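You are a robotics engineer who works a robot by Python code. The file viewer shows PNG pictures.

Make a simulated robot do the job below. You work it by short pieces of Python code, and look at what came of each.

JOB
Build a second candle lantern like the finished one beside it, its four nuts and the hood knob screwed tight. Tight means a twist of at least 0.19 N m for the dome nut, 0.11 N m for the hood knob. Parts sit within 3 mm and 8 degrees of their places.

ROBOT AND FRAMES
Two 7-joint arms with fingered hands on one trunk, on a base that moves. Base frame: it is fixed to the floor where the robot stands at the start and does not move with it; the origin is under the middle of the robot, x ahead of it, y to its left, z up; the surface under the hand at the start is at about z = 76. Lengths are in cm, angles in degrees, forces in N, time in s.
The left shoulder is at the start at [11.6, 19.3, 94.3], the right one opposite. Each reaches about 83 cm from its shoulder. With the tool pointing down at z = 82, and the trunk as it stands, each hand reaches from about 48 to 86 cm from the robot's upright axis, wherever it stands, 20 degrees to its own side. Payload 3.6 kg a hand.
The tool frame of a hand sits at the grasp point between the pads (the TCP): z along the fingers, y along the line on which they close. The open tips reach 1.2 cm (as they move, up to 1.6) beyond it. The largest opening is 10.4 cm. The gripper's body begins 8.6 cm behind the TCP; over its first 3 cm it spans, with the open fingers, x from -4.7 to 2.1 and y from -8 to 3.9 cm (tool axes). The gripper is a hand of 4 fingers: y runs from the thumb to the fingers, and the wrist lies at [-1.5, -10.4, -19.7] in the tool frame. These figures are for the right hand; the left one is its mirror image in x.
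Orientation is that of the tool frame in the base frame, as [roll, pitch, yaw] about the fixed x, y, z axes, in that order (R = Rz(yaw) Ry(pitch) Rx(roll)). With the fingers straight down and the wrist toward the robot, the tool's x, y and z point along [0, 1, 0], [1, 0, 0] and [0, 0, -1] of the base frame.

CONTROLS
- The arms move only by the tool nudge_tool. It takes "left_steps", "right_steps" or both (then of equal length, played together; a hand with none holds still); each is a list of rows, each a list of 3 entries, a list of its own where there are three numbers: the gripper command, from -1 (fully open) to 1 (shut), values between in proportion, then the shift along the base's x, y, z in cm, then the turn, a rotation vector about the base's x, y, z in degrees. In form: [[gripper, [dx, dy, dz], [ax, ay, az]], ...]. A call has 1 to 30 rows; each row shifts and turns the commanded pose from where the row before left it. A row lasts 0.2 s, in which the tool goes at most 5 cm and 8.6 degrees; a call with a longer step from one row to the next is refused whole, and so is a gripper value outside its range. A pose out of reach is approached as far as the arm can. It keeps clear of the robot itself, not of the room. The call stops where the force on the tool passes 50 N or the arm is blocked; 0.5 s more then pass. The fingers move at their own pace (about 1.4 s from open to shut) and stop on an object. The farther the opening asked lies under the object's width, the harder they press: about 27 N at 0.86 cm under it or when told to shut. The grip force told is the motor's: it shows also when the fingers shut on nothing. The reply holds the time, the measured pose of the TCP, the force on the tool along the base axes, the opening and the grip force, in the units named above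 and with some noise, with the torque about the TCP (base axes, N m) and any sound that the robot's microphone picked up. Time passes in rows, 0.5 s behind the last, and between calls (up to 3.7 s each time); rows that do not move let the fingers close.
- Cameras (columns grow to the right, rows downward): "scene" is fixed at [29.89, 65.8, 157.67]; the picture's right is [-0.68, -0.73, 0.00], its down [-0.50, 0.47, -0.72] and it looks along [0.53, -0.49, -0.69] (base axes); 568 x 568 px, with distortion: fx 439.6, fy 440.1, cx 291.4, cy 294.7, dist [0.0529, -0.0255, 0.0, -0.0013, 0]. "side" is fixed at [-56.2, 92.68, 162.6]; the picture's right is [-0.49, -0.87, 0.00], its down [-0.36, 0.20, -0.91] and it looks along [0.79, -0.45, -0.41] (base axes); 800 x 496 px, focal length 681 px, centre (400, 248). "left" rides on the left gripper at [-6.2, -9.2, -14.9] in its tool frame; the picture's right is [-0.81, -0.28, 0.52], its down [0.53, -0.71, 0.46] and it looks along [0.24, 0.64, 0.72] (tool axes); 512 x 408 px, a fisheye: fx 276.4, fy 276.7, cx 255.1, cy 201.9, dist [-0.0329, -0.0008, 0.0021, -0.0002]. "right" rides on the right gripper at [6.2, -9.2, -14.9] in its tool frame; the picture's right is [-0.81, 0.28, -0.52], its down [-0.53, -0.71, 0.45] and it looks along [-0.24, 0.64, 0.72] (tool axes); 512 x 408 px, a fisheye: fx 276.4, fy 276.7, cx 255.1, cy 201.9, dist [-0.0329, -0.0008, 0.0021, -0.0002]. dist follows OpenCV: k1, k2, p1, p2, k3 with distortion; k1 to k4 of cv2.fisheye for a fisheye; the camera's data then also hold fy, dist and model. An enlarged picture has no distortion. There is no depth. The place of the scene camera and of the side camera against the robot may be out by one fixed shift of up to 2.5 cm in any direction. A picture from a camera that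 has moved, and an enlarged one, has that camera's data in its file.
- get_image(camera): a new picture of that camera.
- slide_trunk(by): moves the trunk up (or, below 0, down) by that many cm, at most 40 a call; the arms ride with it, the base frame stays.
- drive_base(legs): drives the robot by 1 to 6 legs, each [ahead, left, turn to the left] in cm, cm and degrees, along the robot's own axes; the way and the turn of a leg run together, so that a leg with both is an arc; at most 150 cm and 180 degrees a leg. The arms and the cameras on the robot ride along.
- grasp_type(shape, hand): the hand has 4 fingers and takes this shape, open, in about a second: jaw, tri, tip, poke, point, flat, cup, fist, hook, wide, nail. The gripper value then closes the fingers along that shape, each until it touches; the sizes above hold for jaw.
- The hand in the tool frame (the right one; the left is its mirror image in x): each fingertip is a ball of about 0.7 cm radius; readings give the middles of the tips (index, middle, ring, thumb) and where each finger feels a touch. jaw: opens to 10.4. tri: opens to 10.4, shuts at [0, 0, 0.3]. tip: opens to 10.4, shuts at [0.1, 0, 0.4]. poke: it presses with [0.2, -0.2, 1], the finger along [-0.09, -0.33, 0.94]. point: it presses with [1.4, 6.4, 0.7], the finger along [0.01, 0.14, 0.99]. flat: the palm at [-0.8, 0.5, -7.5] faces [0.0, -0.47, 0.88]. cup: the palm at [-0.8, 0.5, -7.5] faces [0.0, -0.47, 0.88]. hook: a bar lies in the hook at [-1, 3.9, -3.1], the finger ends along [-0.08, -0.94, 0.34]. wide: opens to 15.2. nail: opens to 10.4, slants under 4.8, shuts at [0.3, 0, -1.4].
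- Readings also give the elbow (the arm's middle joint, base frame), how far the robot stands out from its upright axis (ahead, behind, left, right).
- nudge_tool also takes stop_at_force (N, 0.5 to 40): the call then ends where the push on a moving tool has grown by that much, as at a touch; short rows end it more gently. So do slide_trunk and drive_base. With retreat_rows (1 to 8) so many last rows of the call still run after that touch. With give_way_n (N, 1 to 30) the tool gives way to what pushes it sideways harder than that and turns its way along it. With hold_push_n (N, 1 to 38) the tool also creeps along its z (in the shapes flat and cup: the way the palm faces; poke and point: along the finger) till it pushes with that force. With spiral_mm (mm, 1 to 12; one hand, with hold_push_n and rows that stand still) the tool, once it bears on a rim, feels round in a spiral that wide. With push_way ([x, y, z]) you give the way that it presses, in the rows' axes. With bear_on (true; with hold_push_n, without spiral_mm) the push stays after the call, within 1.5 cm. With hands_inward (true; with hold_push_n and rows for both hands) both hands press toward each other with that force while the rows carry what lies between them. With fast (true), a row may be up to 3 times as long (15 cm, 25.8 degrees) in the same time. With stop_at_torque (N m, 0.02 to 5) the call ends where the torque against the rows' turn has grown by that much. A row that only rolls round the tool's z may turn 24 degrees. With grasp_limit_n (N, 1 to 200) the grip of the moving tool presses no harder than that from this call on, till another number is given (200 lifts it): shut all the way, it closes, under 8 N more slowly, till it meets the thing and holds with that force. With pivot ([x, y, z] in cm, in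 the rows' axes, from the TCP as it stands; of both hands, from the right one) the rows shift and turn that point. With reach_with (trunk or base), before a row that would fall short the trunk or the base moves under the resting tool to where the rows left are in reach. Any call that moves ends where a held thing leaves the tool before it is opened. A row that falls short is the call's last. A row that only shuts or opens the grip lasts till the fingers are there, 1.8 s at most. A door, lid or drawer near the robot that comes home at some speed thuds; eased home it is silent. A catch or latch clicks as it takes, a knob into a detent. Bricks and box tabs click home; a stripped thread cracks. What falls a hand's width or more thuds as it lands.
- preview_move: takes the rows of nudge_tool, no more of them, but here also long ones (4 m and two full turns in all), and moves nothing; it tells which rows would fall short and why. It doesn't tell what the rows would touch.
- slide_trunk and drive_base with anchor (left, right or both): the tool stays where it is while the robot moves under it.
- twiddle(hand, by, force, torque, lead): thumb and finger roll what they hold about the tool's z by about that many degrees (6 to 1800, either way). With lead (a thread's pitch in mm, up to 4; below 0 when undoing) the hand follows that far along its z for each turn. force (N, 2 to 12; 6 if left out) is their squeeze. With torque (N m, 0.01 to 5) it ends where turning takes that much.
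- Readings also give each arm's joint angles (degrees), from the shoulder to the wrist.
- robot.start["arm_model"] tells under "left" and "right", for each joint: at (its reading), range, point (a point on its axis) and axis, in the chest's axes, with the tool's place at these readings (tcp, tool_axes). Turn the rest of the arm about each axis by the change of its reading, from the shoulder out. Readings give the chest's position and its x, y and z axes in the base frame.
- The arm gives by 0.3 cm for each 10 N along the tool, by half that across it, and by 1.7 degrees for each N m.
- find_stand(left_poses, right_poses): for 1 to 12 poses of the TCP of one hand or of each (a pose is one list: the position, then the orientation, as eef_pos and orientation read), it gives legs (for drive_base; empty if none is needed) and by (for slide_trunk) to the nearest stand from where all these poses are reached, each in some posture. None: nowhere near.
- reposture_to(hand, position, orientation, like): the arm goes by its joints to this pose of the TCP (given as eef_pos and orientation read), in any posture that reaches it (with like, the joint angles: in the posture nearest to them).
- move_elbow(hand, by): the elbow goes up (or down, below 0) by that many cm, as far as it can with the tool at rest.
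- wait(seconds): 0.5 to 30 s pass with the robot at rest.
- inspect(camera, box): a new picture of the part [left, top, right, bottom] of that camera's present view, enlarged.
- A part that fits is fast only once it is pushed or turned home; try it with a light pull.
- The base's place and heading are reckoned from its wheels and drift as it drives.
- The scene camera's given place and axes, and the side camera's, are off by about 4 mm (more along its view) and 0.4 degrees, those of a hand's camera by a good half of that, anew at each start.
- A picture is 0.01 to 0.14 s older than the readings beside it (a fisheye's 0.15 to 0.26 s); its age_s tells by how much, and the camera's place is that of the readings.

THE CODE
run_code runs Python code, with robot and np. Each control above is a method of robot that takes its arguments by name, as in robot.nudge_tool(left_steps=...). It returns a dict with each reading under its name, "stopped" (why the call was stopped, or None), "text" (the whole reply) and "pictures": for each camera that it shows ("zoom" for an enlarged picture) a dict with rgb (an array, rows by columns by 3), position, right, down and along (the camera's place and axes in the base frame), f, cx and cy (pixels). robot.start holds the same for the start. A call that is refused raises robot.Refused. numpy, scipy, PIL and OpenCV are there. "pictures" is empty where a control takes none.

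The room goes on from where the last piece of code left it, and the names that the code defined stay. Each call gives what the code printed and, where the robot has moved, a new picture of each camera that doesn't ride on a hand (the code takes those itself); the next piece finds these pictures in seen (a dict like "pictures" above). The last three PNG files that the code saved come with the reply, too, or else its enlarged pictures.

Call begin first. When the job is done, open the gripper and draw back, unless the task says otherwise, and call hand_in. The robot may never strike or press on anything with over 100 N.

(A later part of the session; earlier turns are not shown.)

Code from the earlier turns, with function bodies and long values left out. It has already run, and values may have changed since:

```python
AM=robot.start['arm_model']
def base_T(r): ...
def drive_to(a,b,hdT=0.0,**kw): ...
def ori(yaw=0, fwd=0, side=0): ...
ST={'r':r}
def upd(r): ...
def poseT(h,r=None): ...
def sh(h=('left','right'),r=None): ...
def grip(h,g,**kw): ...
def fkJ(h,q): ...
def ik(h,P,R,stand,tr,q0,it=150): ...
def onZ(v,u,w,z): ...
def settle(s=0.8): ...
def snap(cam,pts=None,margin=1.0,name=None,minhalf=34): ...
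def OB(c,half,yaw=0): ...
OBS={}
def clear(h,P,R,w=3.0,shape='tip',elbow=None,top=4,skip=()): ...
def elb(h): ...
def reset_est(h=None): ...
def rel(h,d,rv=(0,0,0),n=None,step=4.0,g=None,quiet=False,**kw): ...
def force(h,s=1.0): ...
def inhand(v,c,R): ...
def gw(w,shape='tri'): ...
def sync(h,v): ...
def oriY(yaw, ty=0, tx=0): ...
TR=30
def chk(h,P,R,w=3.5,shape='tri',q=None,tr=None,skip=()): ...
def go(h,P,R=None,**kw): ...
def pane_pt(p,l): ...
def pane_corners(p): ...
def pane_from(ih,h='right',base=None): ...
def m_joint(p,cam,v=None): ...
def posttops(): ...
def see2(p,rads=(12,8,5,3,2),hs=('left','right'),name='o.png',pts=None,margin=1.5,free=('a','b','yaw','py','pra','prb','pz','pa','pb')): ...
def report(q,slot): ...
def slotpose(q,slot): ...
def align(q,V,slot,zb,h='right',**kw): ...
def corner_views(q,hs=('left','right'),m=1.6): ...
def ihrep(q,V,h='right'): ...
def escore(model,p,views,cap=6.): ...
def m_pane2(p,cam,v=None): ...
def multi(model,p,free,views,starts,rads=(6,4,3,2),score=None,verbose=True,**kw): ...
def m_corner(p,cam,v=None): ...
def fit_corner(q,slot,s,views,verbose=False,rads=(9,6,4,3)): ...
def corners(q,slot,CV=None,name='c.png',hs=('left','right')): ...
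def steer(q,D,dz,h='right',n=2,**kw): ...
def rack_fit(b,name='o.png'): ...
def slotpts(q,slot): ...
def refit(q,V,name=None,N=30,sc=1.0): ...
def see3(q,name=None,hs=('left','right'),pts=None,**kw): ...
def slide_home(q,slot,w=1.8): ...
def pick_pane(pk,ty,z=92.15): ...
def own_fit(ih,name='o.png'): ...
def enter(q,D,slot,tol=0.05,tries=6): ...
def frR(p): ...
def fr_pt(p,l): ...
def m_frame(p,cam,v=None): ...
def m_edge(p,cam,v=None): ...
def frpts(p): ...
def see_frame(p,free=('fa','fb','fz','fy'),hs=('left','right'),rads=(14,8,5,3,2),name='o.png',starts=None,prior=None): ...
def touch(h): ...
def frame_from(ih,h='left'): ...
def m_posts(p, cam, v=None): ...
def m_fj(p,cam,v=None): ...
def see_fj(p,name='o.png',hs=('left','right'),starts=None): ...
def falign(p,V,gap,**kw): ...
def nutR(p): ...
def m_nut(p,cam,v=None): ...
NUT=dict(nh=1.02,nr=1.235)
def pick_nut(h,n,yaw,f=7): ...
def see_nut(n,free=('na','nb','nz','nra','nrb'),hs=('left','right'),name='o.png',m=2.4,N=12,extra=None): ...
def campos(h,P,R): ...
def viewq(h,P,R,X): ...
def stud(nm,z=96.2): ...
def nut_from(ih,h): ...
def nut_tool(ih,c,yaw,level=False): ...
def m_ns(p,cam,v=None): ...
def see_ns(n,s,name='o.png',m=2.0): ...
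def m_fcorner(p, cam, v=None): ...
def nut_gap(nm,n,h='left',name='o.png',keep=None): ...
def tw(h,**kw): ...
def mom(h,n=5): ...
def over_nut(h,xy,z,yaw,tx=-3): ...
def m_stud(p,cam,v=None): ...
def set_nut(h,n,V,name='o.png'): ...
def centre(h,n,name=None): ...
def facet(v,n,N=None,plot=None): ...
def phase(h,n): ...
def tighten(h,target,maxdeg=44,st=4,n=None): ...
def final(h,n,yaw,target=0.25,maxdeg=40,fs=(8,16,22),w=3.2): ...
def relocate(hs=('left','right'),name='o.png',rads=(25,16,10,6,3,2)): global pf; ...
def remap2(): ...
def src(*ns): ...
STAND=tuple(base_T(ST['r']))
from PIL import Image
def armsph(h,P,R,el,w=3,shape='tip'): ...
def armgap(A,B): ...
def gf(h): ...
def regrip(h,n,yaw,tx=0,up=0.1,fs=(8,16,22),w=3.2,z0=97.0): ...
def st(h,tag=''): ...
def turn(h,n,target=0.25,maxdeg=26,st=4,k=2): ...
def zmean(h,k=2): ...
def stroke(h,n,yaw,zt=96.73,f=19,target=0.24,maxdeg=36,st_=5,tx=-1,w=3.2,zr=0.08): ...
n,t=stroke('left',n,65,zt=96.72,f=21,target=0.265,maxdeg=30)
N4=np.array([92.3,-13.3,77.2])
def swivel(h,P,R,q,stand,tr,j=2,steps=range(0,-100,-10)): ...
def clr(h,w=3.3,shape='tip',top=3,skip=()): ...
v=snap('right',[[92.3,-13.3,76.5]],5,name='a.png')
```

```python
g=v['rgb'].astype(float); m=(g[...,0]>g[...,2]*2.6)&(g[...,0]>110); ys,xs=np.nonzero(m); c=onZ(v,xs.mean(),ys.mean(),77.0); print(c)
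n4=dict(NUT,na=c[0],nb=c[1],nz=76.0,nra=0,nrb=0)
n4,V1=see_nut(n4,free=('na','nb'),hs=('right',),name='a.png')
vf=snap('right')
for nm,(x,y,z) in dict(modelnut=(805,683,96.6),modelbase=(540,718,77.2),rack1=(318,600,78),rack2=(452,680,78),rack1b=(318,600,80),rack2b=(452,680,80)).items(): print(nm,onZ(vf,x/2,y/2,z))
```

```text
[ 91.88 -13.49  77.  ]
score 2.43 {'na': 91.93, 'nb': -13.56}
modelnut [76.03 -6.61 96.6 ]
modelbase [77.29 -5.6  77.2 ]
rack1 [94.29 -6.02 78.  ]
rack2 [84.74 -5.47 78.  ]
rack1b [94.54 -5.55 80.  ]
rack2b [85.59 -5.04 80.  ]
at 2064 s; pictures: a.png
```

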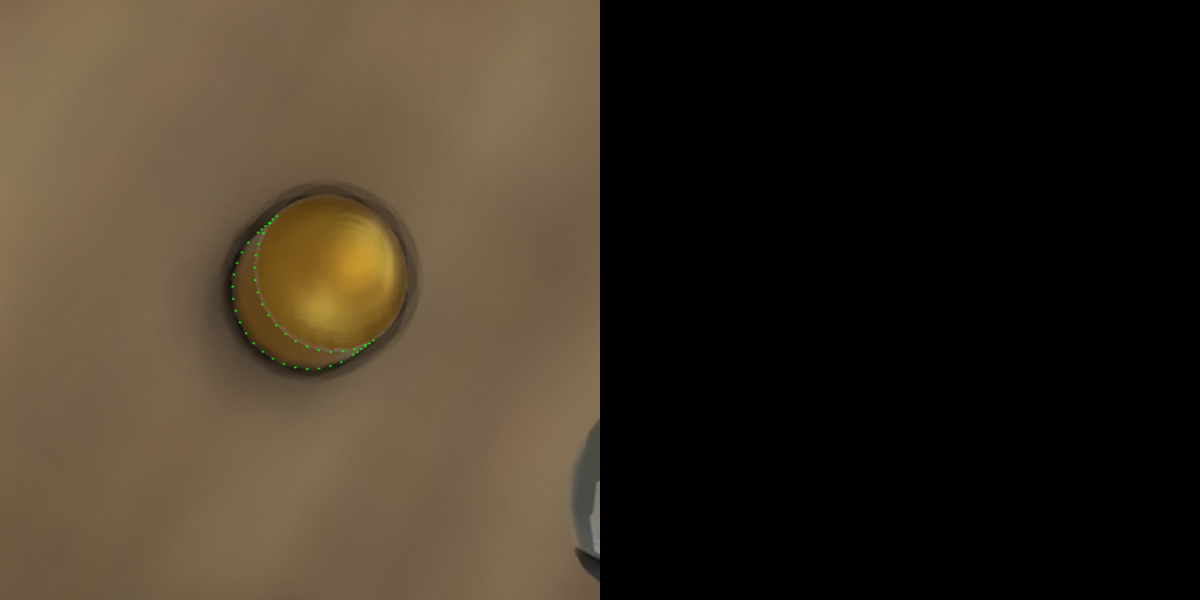

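```python
OBS['model']=OB([68.5,-13.6,86],[9.1,8.9,10.7])
go('right',[92.0,-13.5,90],ori(-90),step=2.5); sh('right'); print(clr('right'),elb('right'))
r=upd(robot.move_elbow(hand='right',by=6)); reset_est('right'); sh('right'); print(clr('right'),elb('right'))
go('right',[92.0,-13.5,85],ori(-90),step=1.5,stop_at_force=6); sh('right'); print(clr('right'),elb('right'))
r=upd(robot.move_elbow(hand='right',by=4)); reset_est('right'); sh('right'); print(clr('right'),elb('right'))
q=ST['r']['right_joint angles']
for z in(82,79,77): print(z,chk('right',[91.93,-13.56,z],ori(-90),3.3,'tip'))
n4,V1=see_nut(n4,free=('na','nb'),hs=('right',),name=None)
robot.inspect(camera='side',box=[440,80,680,320])
```

```text
right t=2065 stop None T [ 92.03 -13.56  90.05] rv [ -0.1   0.1 -90.1] F [0.  0.3 0.7] M [ 0.02 -0.01  0.04] w 3.2 f 0.0 j [ 90  60 -86  63  49 -78 103]
[(7.1, 'modeltop', 36), (8.3, 'wall', 0), (9.7, 'modelhood', 36)] [ 62.84  -1.54 118.4 ]
right t=2067 stop None T [ 92.16 -13.38  90.  ] rv [ -0.1  -0.1 -90.1] F [-0.1 -0.1  0.3] M [ 0.01  0.   -0.01] w 3.2 f 0.0 j [ 113   55 -130   63   69  -66  111]
[(8.2, 'wall', 0), (9.5, 'modeltop', 36), (9.6, 'panes', 23)] [ 65.62  -0.97 123.93]
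right t=2069 stop None T [ 91.81 -13.56  85.29] rv [  0.5   0.2 -90.1] F [0.6 0.6 0.3] M [0.03 0.01 0.01] w 3.2 f 0.0 j [ 102   53 -122   56   67  -62  111]
[(5.5, 'panes', 23), (7.3, 'modeltop', 36), (8.0, 'model', 35)] [ 65.93   0.11 120.53]
right t=2070 stop None T [ 91.84 -13.53  85.29] rv [  0.5   0.1 -90.1] F [ 0.1  0.9 -0.7] M [ 0.01 -0.02  0.01] w 3.2 f 0.0 j [ 110   47 -144   56   81  -54  114]
[(5.5, 'panes', 23), (8.6, 'wall', 0), (9.0, 'model', 35)] [ 68.2    1.94 122.75]
82 (0.0, [105, 45, -143, 51, 82, -51, 114], [(3.4, 'panes', 23), (6.5, 'model', 35), (8.4, 'modeltop', 36)])
79 (0.0, [98, 41, -141, 43, 85, -49, 112], [(2.2, 'panes', 22), (4.2, 'model', 35), (7.0, 'modelhood', 36)])
77 (0.01, [92, 39, -139, 35, 88, -47, 109], [(2.0, 'panes', 21), (3.4, 'model', 35), (6.9, 'modelhood', 36)])
score 2.49 {'na': 92.02, 'nb': -13.35}
at 2070 s; pictures: scene, side, 3214_zoom.png, 3215_zoom.png
```

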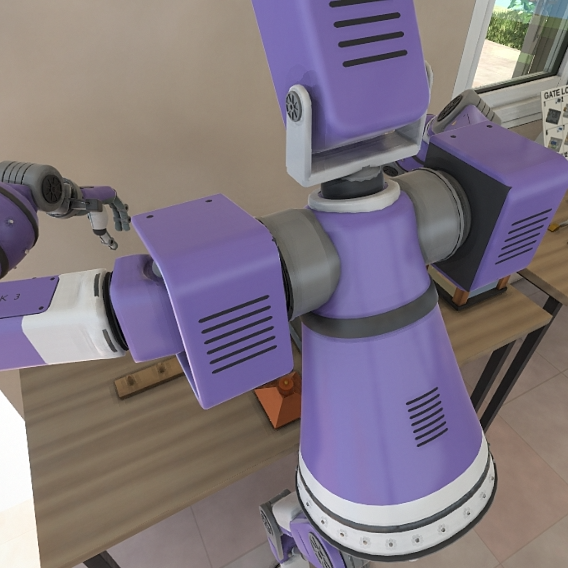

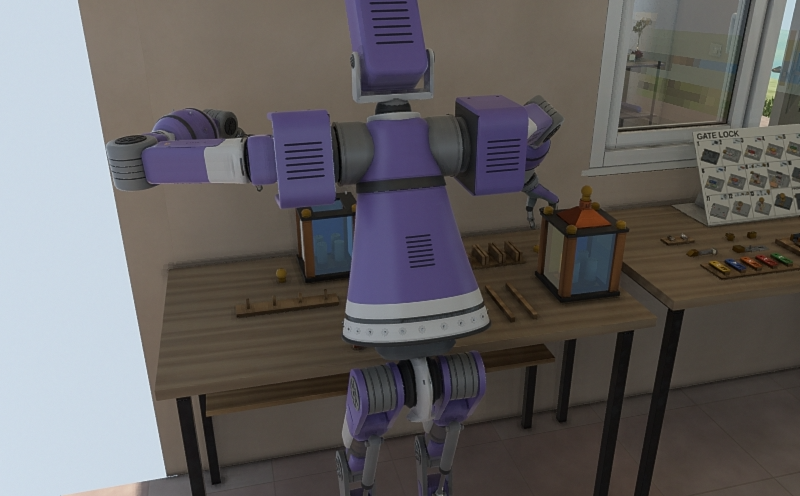

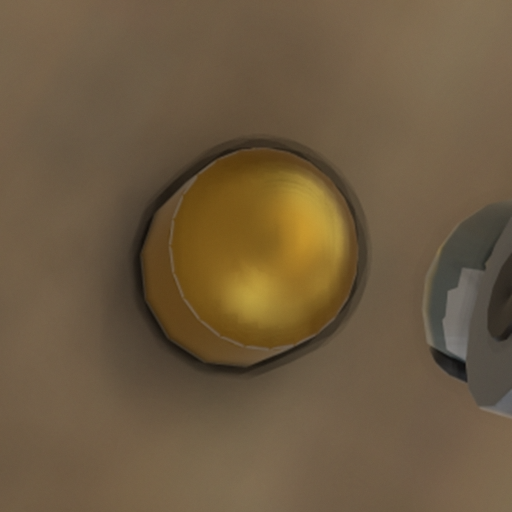

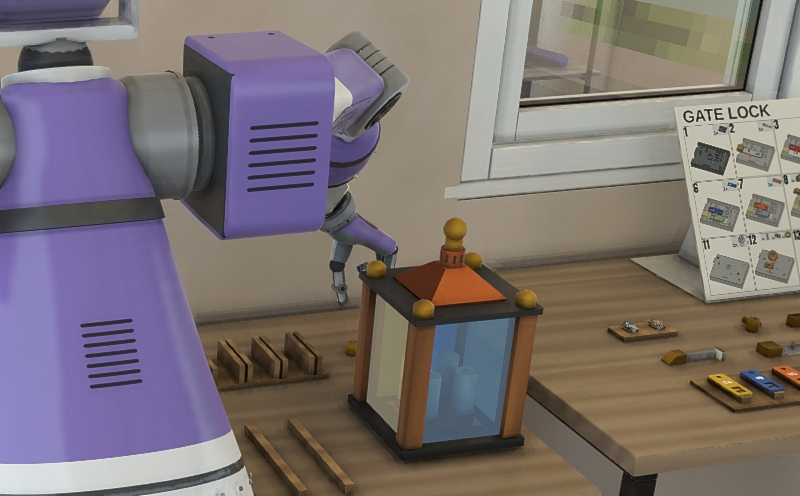

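```python
go('right',[n4['na'],n4['nb'],81.5],ori(-90),step=1.5,stop_at_force=6); settle(0.6); print(clr('right'),elb('right'))
r=upd(robot.move_elbow(hand='right',by=3)); reset_est('right'); settle(0.5); sh('right')
n4,V1=see_nut(n4,free=('na','nb'),hs=('right',),name='a.png')
h='right'; R=ori(-90); P=np.array([n4['na'],n4['nb'],77.2])-(R@np.array([0.08,-0.03,0]))
go(h,P+[0,0,1.8],R,step=1.0,stop_at_force=5); settle(0.5); print(clr('right'),elb('right')); sh(h)
n4,V1=see_nut(n4,free=('na','nb'),hs=('right',),name='b.png')
robot.inspect(camera='side',box=[440,80,680,320])
```

```text
[(3.2, 'panes', 23), (5.8, 'model', 35), (7.9, 'modelhood', 36)] [ 68.36   2.88 118.77]
right t=2074 stop None T [ 92.07 -13.55  81.36] rv [ -0.   -0.  -90.3] F [ 1.2  0.3 -0.1] M [ 0.03  0.02 -0.01] w 3.2 f 0.1 j [ 101   44 -138   47   80  -52  112]
score 2.25 {'na': 92.01, 'nb': -13.49}
[(2.0, 'panes', 22), (4.2, 'model', 35), (6.9, 'modelhood', 36)] [ 68.66   3.85 116.7 ]
right t=2076 stop None T [ 91.89 -13.36  79.06] rv [ -0.2   0.1 -89.6] F [ 0.2 -0.6  0.2] M [ 0.03 -0.    0.  ] w 3.2 f 0.0 j [  96   43 -134   43   79  -51  111]
score 2.08 {'na': 92.0, 'nb': -13.48}
at 2076 s; pictures: scene, side, a.png, b.png
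```

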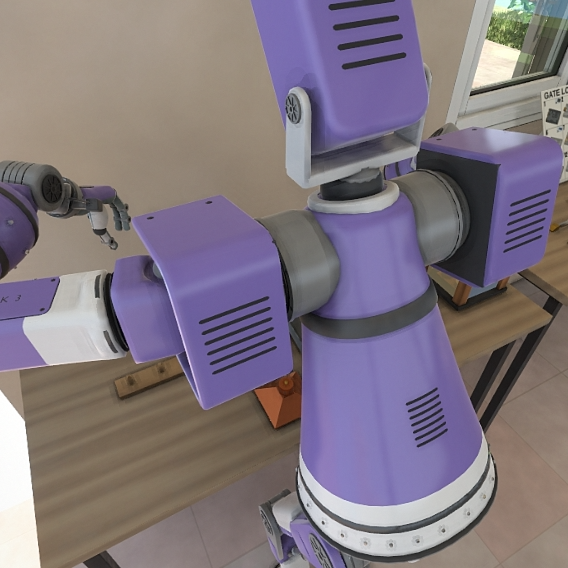

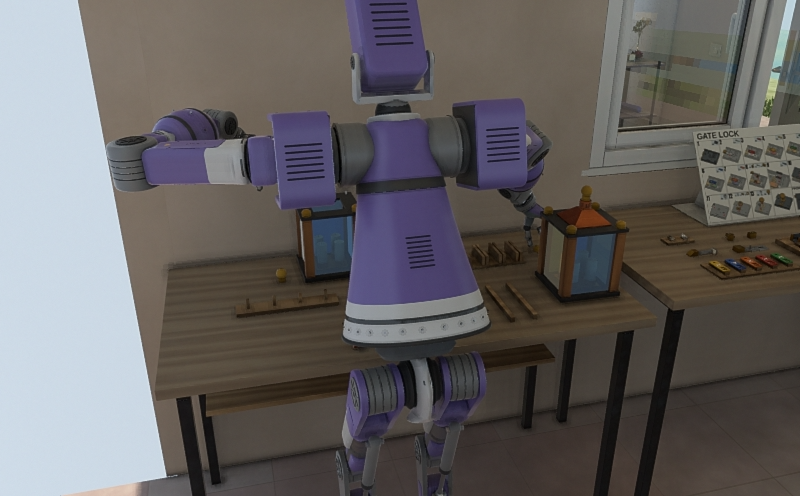

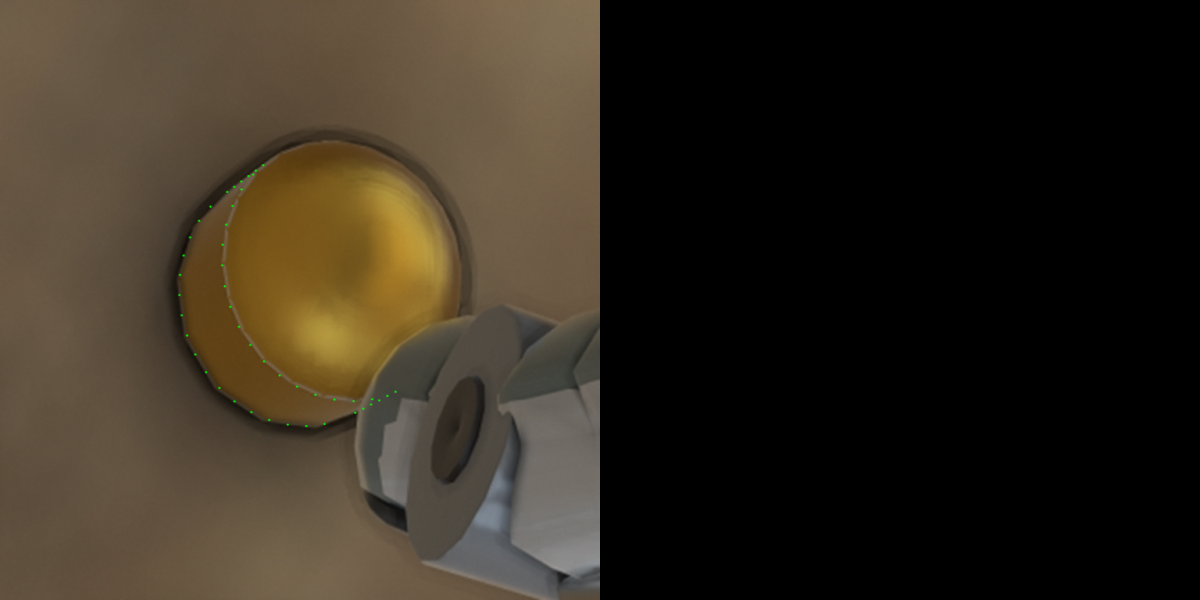

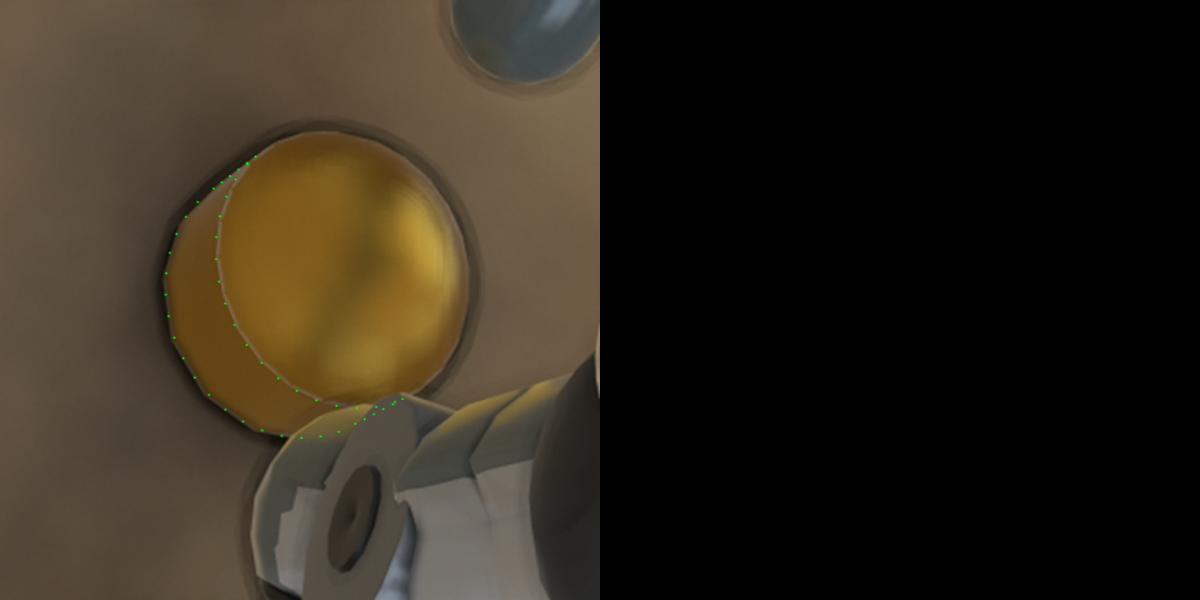

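```python
P=np.array([n4['na'],n4['nb'],77.2])-(R@np.array([0.08,-0.03,0]))
go(h,P+[0,0,0.7],R,step=0.6); settle(0.5); v=snap(h,[[n4['na'],n4['nb'],76.6]],2.0); sync(h,v); go(h,P+[0,0,0.6],R)
r=rel(h,[0,0,-1.0],n=10,stop_at_force=2.5,quiet=True); print(r['stopped'] is not None,poseT(h)[0],force(h)[0],clr('right'))
grip(h,1,grasp_limit_n=7,hold_push_n=2); settle(0.5); sh(h); print(ST['r'][h+'_fingertips'],touch(h))
z0=poseT(h)[0][2]
r=rel(h,[0,0,2.5],n=4); print(touch(h))
n=dict(n4,nz=76+poseT(h)[0][2]-z0); n,V=see_nut(n,free=('na','nb','nra','nrb'),hs=('right',),name='o.png'); print(n)
ihn=inhand(V[0],[n['na'],n['nb'],n['nz']],nutR(n)); print(ihn[0])
```

```text
True [ 92.12 -13.54  77.26] [0.  0.  0.3] [(2.1, 'panes', 22), (3.0, 'model', 36), (6.2, 'modelhood', 36)]
right t=2083 stop None T [ 92.15 -13.51  77.24] rv [ -0.3  -0.2 -90.1] F [-0.3 -0.8  3.5] M [-0.07 -0.01 -0.03] w 2.0 f 6.8 j [  88   41 -124   34   76  -52  107]
[[0.06, 1.73, 0.45], [-0.8, -0.36, -5.8], [-2.54, -0.51, -6.55], [0.03, -1.72, 0.23]] [[0.1, 1.47, 0.64], None, None, [0.17, -1.06, 0.04]]
right t=2085 stop None T [ 91.82 -13.57  79.7 ] rv [ -0.1   0.2 -90.1] F [0.  0.3 0.2] M [-0.02  0.04 -0.01] w 2.0 f 7.3 j [  92   46 -120   44   70  -56  110]
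[[-0.03, 1.34, 0.31], None, None, [0.08, -1.08, 0.06]]
score 1.69 {'na': 91.89, 'nb': -13.52, 'nra': 3.77, 'nrb': 0.39}
{'nra': np.float64(3.7748769659693586), 'nrb': np.float64(0.3924992446653587), 'nh': 1.02, 'nr': 1.235, 'na': np.float64(91.89481828313505), 'nb': np.float64(-13.51720995501736), 'nz': np.float64(78.48954020628948)}
[ 0.06 -0.02  1.15]
at 2085 s; pictures: scene, side, o.png
```

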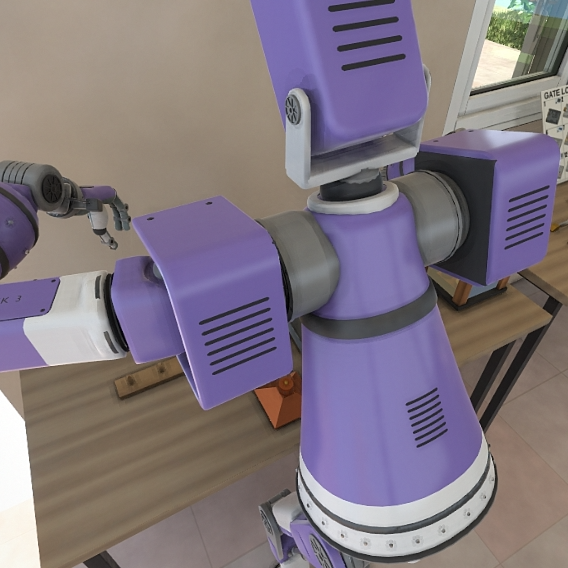

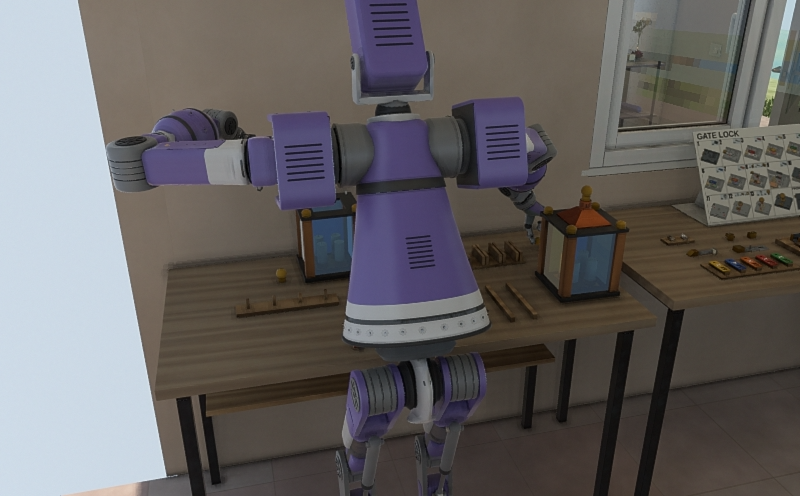

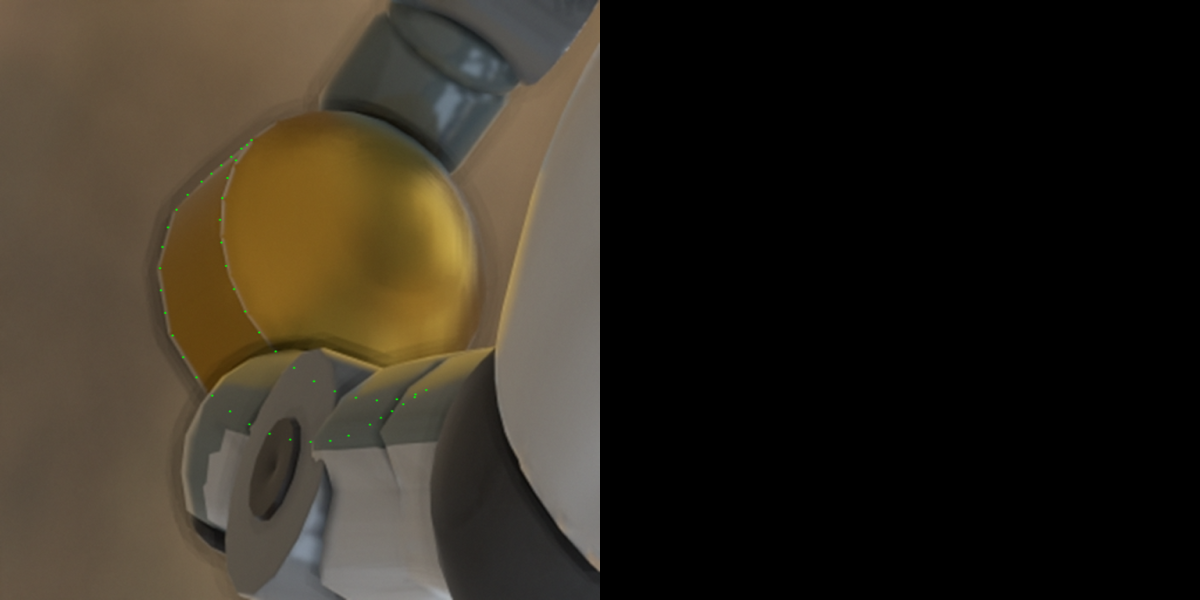

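```python
go(h,[92.5,-12.5,86],ori(-90),step=1.2); print(touch(h),clr(h))
go(h,[93,-8,102],ori(-85),step=1.5); print(touch(h),clr(h))
go(h,[96,28,103],ori(-40),step=1.5); print(touch(h),clr(h)); sh(h)
S0=STAND
for st_ in [S0,(42,45.5,-0.6)]:
    STAND=st_
    for y in(-25,-35,-45,-55,-62,-68): print(st_[:2],y,chk(h,stud('BR',96.7),ori(y),3.2,'tri',skip=('rodBR','top')),clear(h,stud('BR',96.7),ori(y),2.9,'tip',None,1,('rodBR','top')))
STAND=S0
```

```text
[[-0.02, 1.27, 0.37], None, None, [-0.03, -1.2, 0.13]] [(5.5, 'panes', 23), (7.9, 'wall', 0), (8.3, 'modeltop', 36)]
[[0.03, 1.28, 0.34], None, None, [0.02, -1.13, 0.22]] [(8.4, 'wall', 0), (14.8, 'model', 32), (16.3, 'modeltop', 36)]
[[-0.01, 1.2, 0.36], None, None, [0.01, -1.11, 0.14]] [(9.2, 'wall', 26), (12.0, 'rodFR', 23), (12.5, 'top', 23)]
right t=2094 stop None T [ 96.07  27.95 103.  ] rv [  0.2  -0.4 -40. ] F [ 0.3  0.2 -0.3] M [-0.03 -0.04 -0.02] w 2.1 f 7.2 j [ 124   32 -112  102   64  -86  113]
(np.float64(41.552990885105956), np.float64(43.096771903499935)) -25 (0.01, [112, 5, -111, 66, 62, -71, 96], [(-0.4, 'wall', 30), (8.6, 'rodFR', 22), (10.2, 'rodBL', 22)]) [(0.6, 'wall', 26)]
(np.float64(41.552990885105956), np.float64(43.096771903499935)) -35 (0.0, [111, 1, -111, 60, 64, -77, 102], [(0.2, 'wall', 30), (8.9, 'rodFR', 22), (9.7, 'rodBL', 22)]) [(0.8, 'wall', 26)]
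(np.float64(41.552990885105956), np.float64(43.096771903499935)) -45 (0.0, [110, -4, -111, 52, 66, -82, 106], [(0.7, 'wall', 26), (9.3, 'rodBL', 22), (9.3, 'rodFR', 22)]) [(1.2, 'wall', 26)]
(np.float64(41.552990885105956), np.float64(43.096771903499935)) -55 (0.01, [109, -9, -110, 42, 68, -86, 109], [(1.1, 'wall', 26), (8.9, 'rodBL', 22), (9.8, 'rodFR', 22)]) [(1.5, 'wall', 20)]
(np.float64(41.552990885105956), np.float64(43.096771903499935)) -62 (0.01, [107, -14, -110, 31, 70, -89, 109], [(1.4, 'wall', 26), (8.7, 'rodBL', 22), (9.8, 'rodFR', 33)]) [(1.8, 'wall', 20)]
(np.float64(41.552990885105956), np.float64(43.096771903499935)) -68 (0.18, [103, -21, -102, 15, 62, -90, 106], [(0.9, 'wall', 0), (8.5, 'rodBL', 22), (9.7, 'rodFR', 33)]) [(0.9, 'wall', 0)]
(42, 45.5) -25 (0.0, [113, 9, -112, 71, 61, -71, 97], [(-0.4, 'wall', 30), (8.6, 'rodFR', 22), (10.2, 'rodBL', 22)]) [(0.6, 'wall', 26)]
(42, 45.5) -35 (0.01, [112, 6, -111, 66, 63, -77, 103], [(0.2, 'wall', 30), (8.9, 'rodFR', 22), (9.7, 'rodBL', 22)]) [(0.8, 'wall', 26)]
(42, 45.5) -45 (0.0, [111, 2, -111, 59, 66, -82, 108], [(0.7, 'wall', 26), (9.3, 'rodBL', 22), (9.3, 'rodFR', 22)]) [(1.2, 'wall', 26)]
(42, 45.5) -55 (0.0, [110, -3, -111, 51, 68, -87, 112], [(1.1, 'wall', 26), (8.9, 'rodBL', 22), (9.8, 'rodFR', 22)]) [(1.5, 'wall', 20)]
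(42, 45.5) -62 (0.01, [109, -7, -110, 43, 70, -90, 114], [(1.4, 'wall', 26), (8.7, 'rodBL', 22), (9.8, 'rodFR', 33)]) [(1.8, 'wall', 20)]
(42, 45.5) -68 (0.0, [107, -11, -110, 34, 71, -92, 115], [(0.9, 'wall', 0), (8.5, 'rodBL', 22), (9.7, 'rodFR', 33)]) [(0.9, 'wall', 0)]
at 2095 s; pictures: scene, side
```

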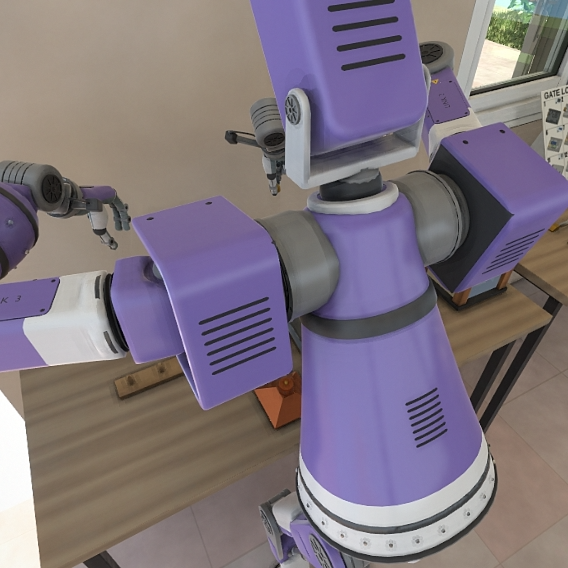

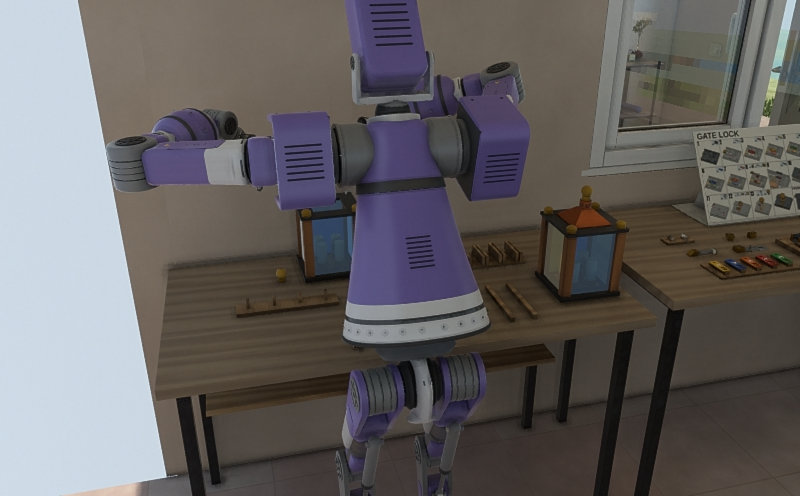

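```python
r=upd(drive_to(41.6,54,anchor='both')); settle(); reset_est(); STAND=tuple(base_T(ST['r'])); print(STAND); sh('left'); sh('right'); print(touch('right'))
go('right',[97,40,103],ori(-40),step=1.5)
V=relocate(); print(stud('BR'))
```

```text
drive None [41.49 54.31 -0.8 ]
(np.float64(41.48909237575128), np.float64(54.28721501271158), -0.8000000000000007)
left t=2098 stop None T [ 89.94  65.75 106.07] rv [ -6.4  -7.  -35.1] F [ 0.5 -0.6 -0.2] M [ 0.03 -0.03  0.01] w 3.61 f 0.1 j [ 98  62 -78 122  68 -52  32]
right t=2098 stop None T [ 95.91  27.69 102.86] rv [  0.2  -0.4 -40.2] F [-0.1 -0.4 -0.9] M [0. 0. 0.] w 2.08 f 6.9 j [ 126   48 -116  106   59  -79  102]
[[0.02, 1.18, 0.29], None, None, [-0.1, -1.16, 0.27]]
a=97.601(0.06) b=49.237(0.06) yaw=0.771(0.10) fa=97.633(0.05) fb=49.313(0.06) fz=95.352(0.04) fy=0.117(0.13) | n,med [(471, 0.52), (293, 0.47)]
[104.49  42.53  96.2 ]
at 2101 s; pictures: scene, side, o.png
```

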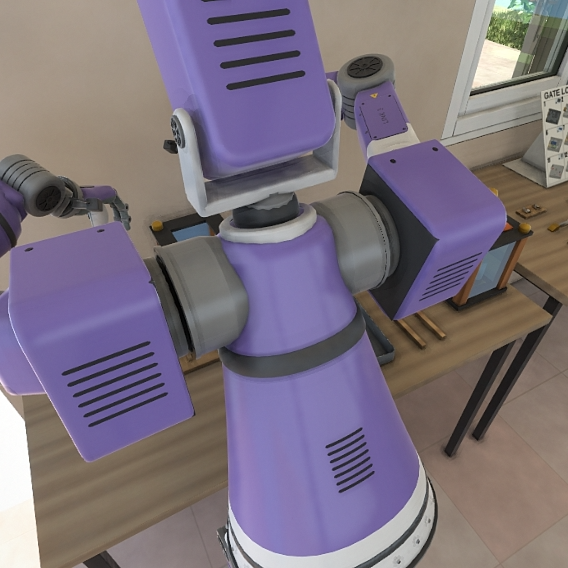

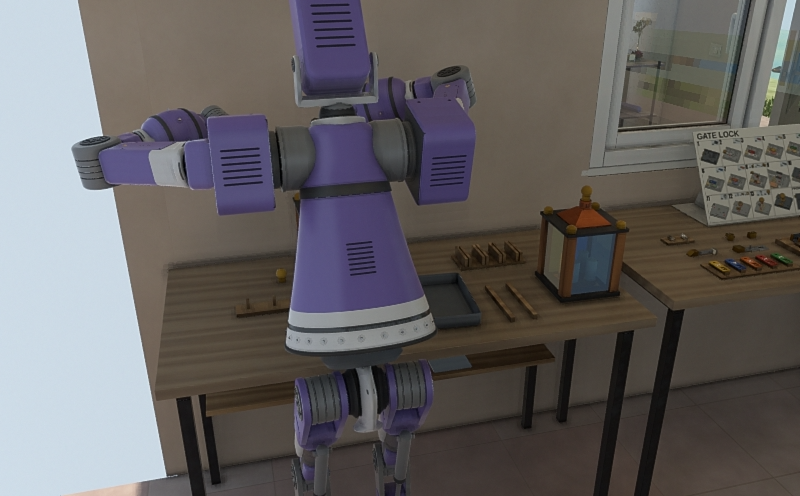

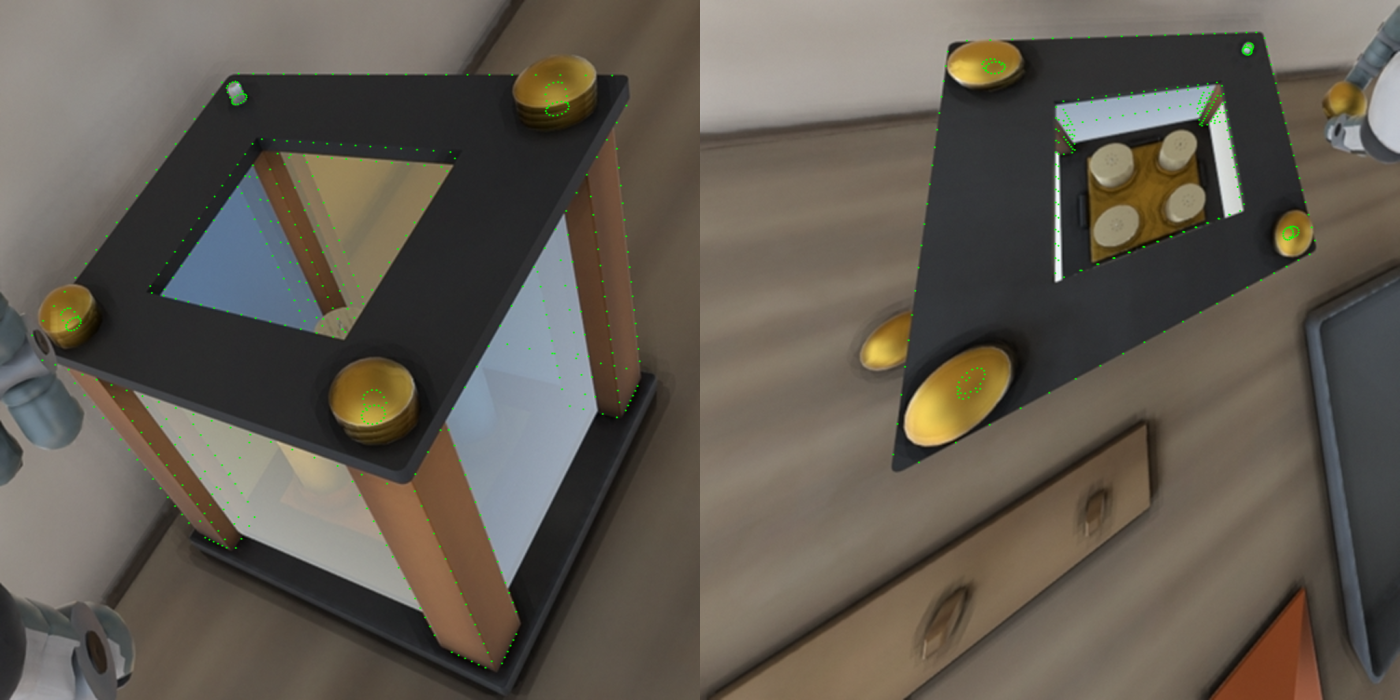

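```python
PL,RL=nut_tool(ihn,stud('BR',98.4),-55)
go('right',PL+[0,0,1.5],RL,step=1.0,astep=5); go('right',PL,RL,step=0.7); sh('right'); print(touch('right'),elb('right'),clr('right',2.1))
grip('left',gw(2.0))
go('left',[85,60,102],ori(-15,20,0)); go('left',[84,51.5,99],ori(0,35,0),step=2.5); settle(0.6); sh('left'); print(elb('left'),clr('left',2,'tri'))
n=nut_from(ihn,'right'); n,V=see_ns(n,stud('BR',96.2)); print(n)
```

```text
right t=2104 stop None T [104.49  42.38  99.68] rv [ -0.   -0.2 -54.8] F [-0.  -0.3 -0.7] M [-0.02 -0.01  0.03] w 1.99 f 6.6 j [ 114   12 -110   64   66  -87  110]
[[-0.07, 1.2, 0.38], None, None, [0.02, -1.13, 0.2]] [ 76.67  30.65 126.42] [(1.4, 'rodBR', 24), (1.6, 'wall', 20), (3.3, 'top', 24)]
left t=2108 stop None T [83.97 51.62 98.82] rv [  0.2 -34.7   0. ] F [-0.5 -0.3 -0.1] M [-0.01  0.02  0.  ] w 2.13 f 0.0 j [  76   20  -96  130  -19 -111   89]
[ 71.43  81.05 107.55] [(4.2, 'rodFL', 28), (4.7, 'top', 28), (7.8, 'rodFR', 24)]
score 2.17 {'na': 104.53, 'nb': 42.49, 'nz': 98.46, 'nra': 0.57, 'nrb': 5.11}
na=104.523(0.07) nb=42.500(0.06) nz=98.469(0.08) nra=0.757(0.65) nrb=5.045(0.84) sa=104.508(0.07) sb=42.299(0.06) sz=96.060(0.08) | n,med [(36, 0.47), (44, 0.36)]
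  nut-stud 0.015 0.200 gap 2.41
{'nra': np.float64(0.757256373095897), 'nrb': np.float64(5.0454420856995075), 'nh': 1.02, 'nr': 1.235, 'na': np.float64(104.52286545239038), 'nb': np.float64(42.499519893075046), 'nz': np.float64(98.4688782748296), 'sa': np.float64(104.50809092668808), 'sb': np.float64(42.29921741479485), 'sz': np.float64(96.05991683858949)}
at 2108 s; pictures: scene, side, o.png
```

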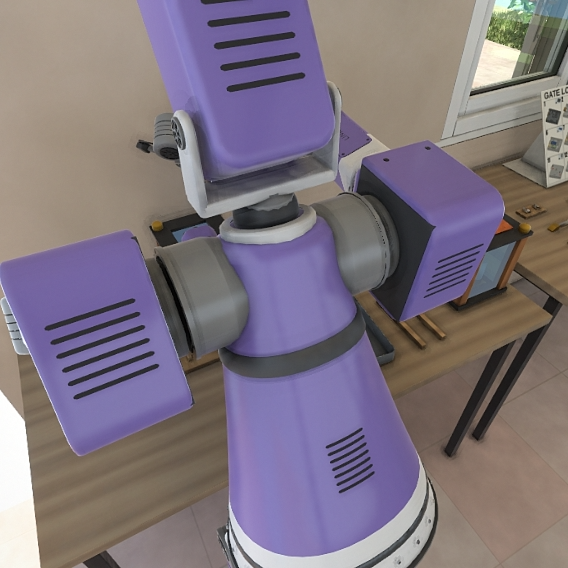

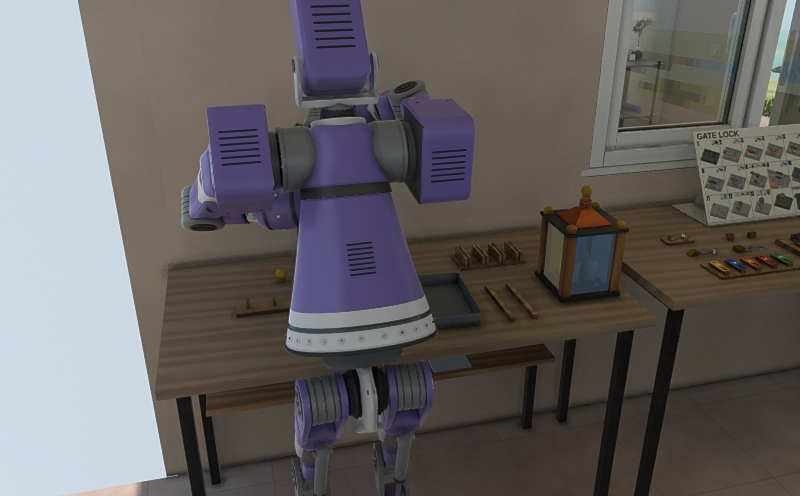

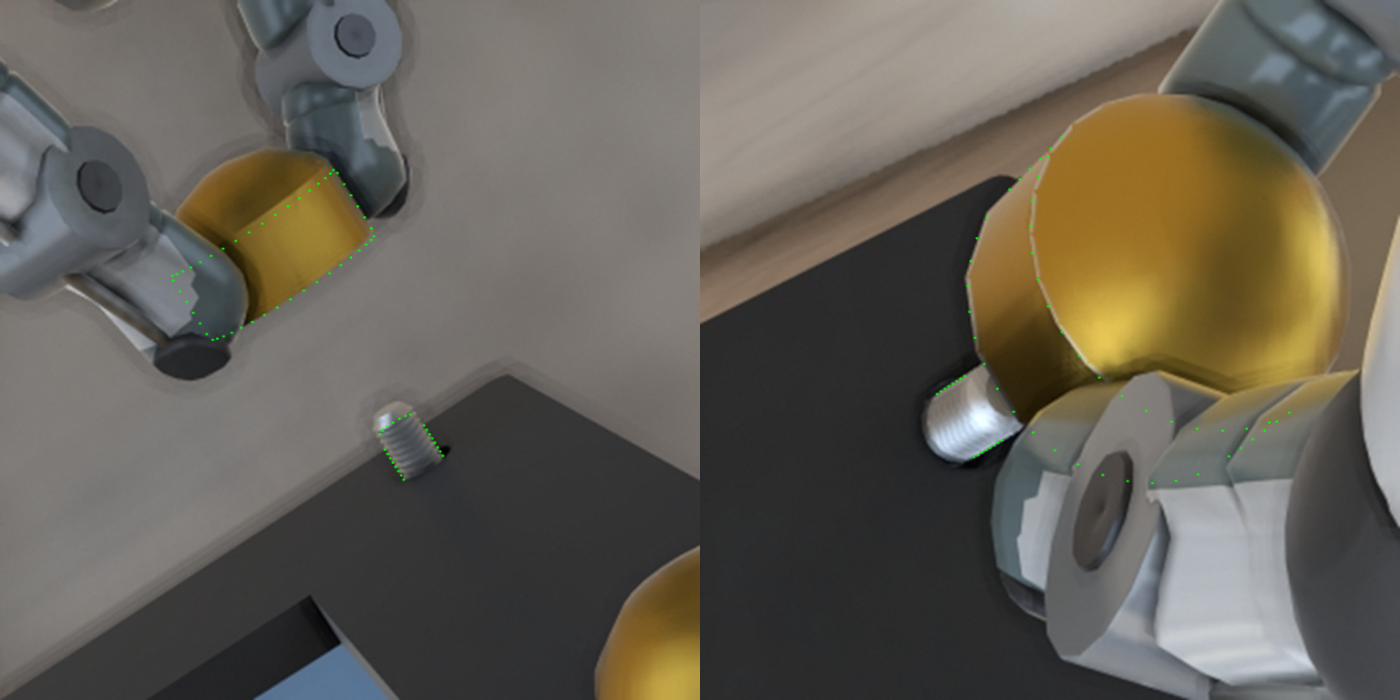

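```python
ihn=inhand(V[1],[n['na'],n['nb'],n['nz']],nutR(n)); print(ihn[0])
s=np.array([n['sa'],n['sb'],96.1])
PL,RL=nut_tool(ihn,s+[0,0,2.3],-55,level=True); go('right',PL,RL,step=0.5,astep=2); settle(0.6)
n=nut_from(ihn,'right'); n,V=see_ns(n,s,name='a.png'); ihn=inhand(V[1],[n['na'],n['nb'],n['nz']],nutR(n)); print(ihn[0])
n['sz']=96.1
if abs(n['nra'])<2.5 and abs(n['nrb'])<2.5:
    n,s=set_nut('right',n,V); print(n)
```

```text
[ 0.12 -0.01  1.03]
score 2.03 {'na': 104.4, 'nb': 42.29, 'nz': 98.31, 'nra': 0.85, 'nrb': 2.21}
na=104.381(0.07) nb=42.325(0.06) nz=98.357(0.07) nra=1.238(0.61) nrb=2.569(0.77) sa=104.371(0.07) sb=42.404(0.06) sz=96.170(0.08) | n,med [(44, 0.63), (51, 0.33)]
  nut-stud 0.010 -0.079 gap 2.19
[ 0.07 -0.01  1.01]
at 2110 s; pictures: scene, side, a.png
```

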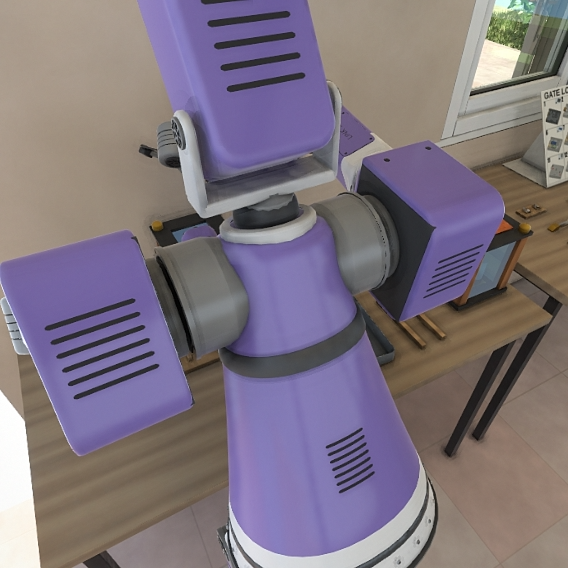

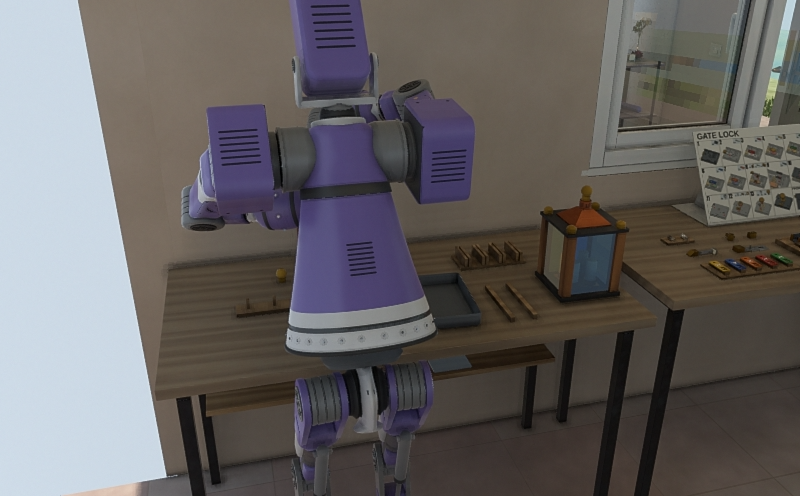

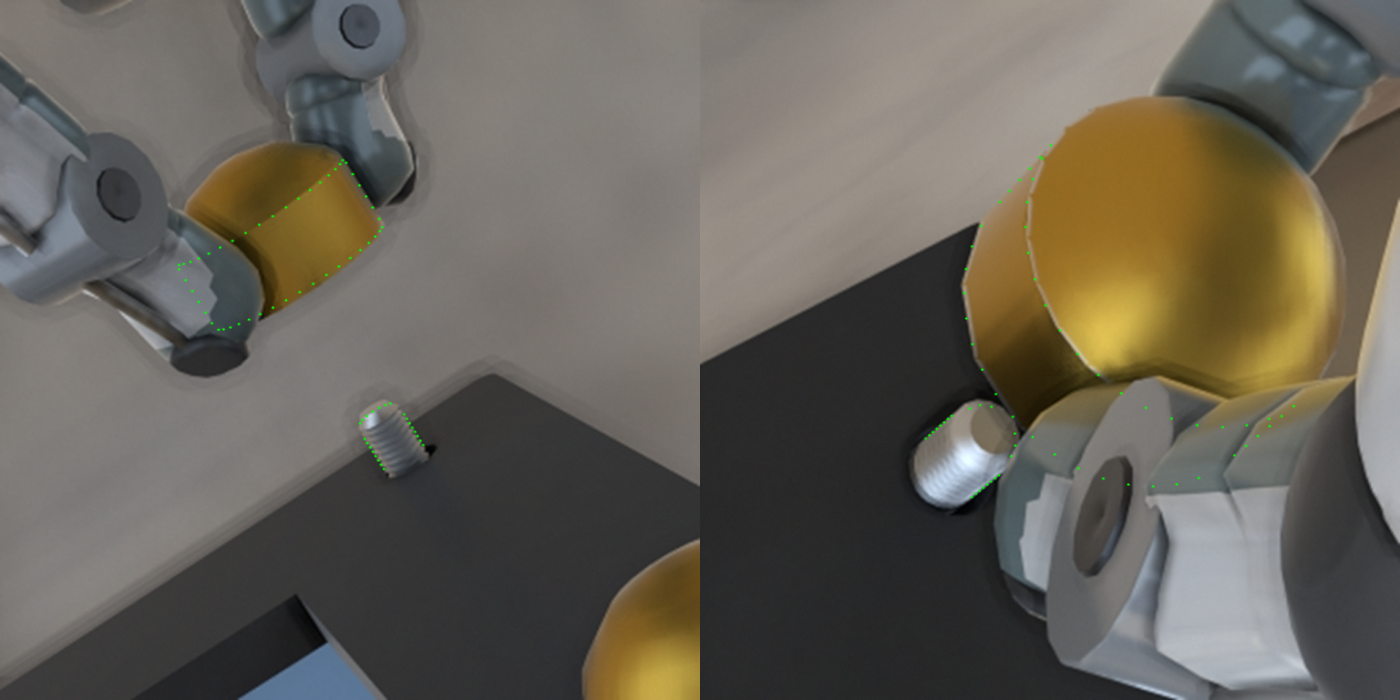

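```python
n['sz']=96.12
n,s=set_nut('right',n,V); print(n)
```

```text
score 2.30 {'na': 104.4, 'nb': 42.3, 'nz': 96.9, 'nra': 0.39, 'nrb': 1.35}
left over [-0.02  0.1   0.  ]
right t=2115 stop stopped in row 12 (right hand): the force on the tool changed by as much as was asked; the commanded pose now lies on the row's line, as far along as the tool got T [104.33  42.33  96.78] rv [  1.6  -4.6 -54.8] F [ 0.2 -0.7  1.5] M [-0.03  0.03 -0.03] w 2.12 f 6.9 j [ 113   13 -113   69   62  -84  118]
(array([ 0.06, -1.43,  0.8 ]), array([-0.  , -0.03, -0.01])) [[-0.02, 1.28, 0.27], None, None, [0.0, -1.04, 0.24]]
score 2.28 {'na': 104.44, 'nb': 42.29, 'nz': 95.77, 'nra': 1.65, 'nrb': 0.89}
nut - stud 0.06850488448051806 -0.1150919694376995 -0.3511201992578066
{'nra': np.float64(1.6476997719586757), 'nrb': np.float64(0.8943221587745085), 'nh': 1.02, 'nr': 1.235, 'na': np.float64(104.4392458900144), 'nb': np.float64(42.288778541487034), 'nz': np.float64(95.7688798007422), 'sa': np.float64(104.37074100553389), 'sb': np.float64(42.40387051092473), 'sz': 96.12}
at 2116 s; pictures: scene, side, o.png
```

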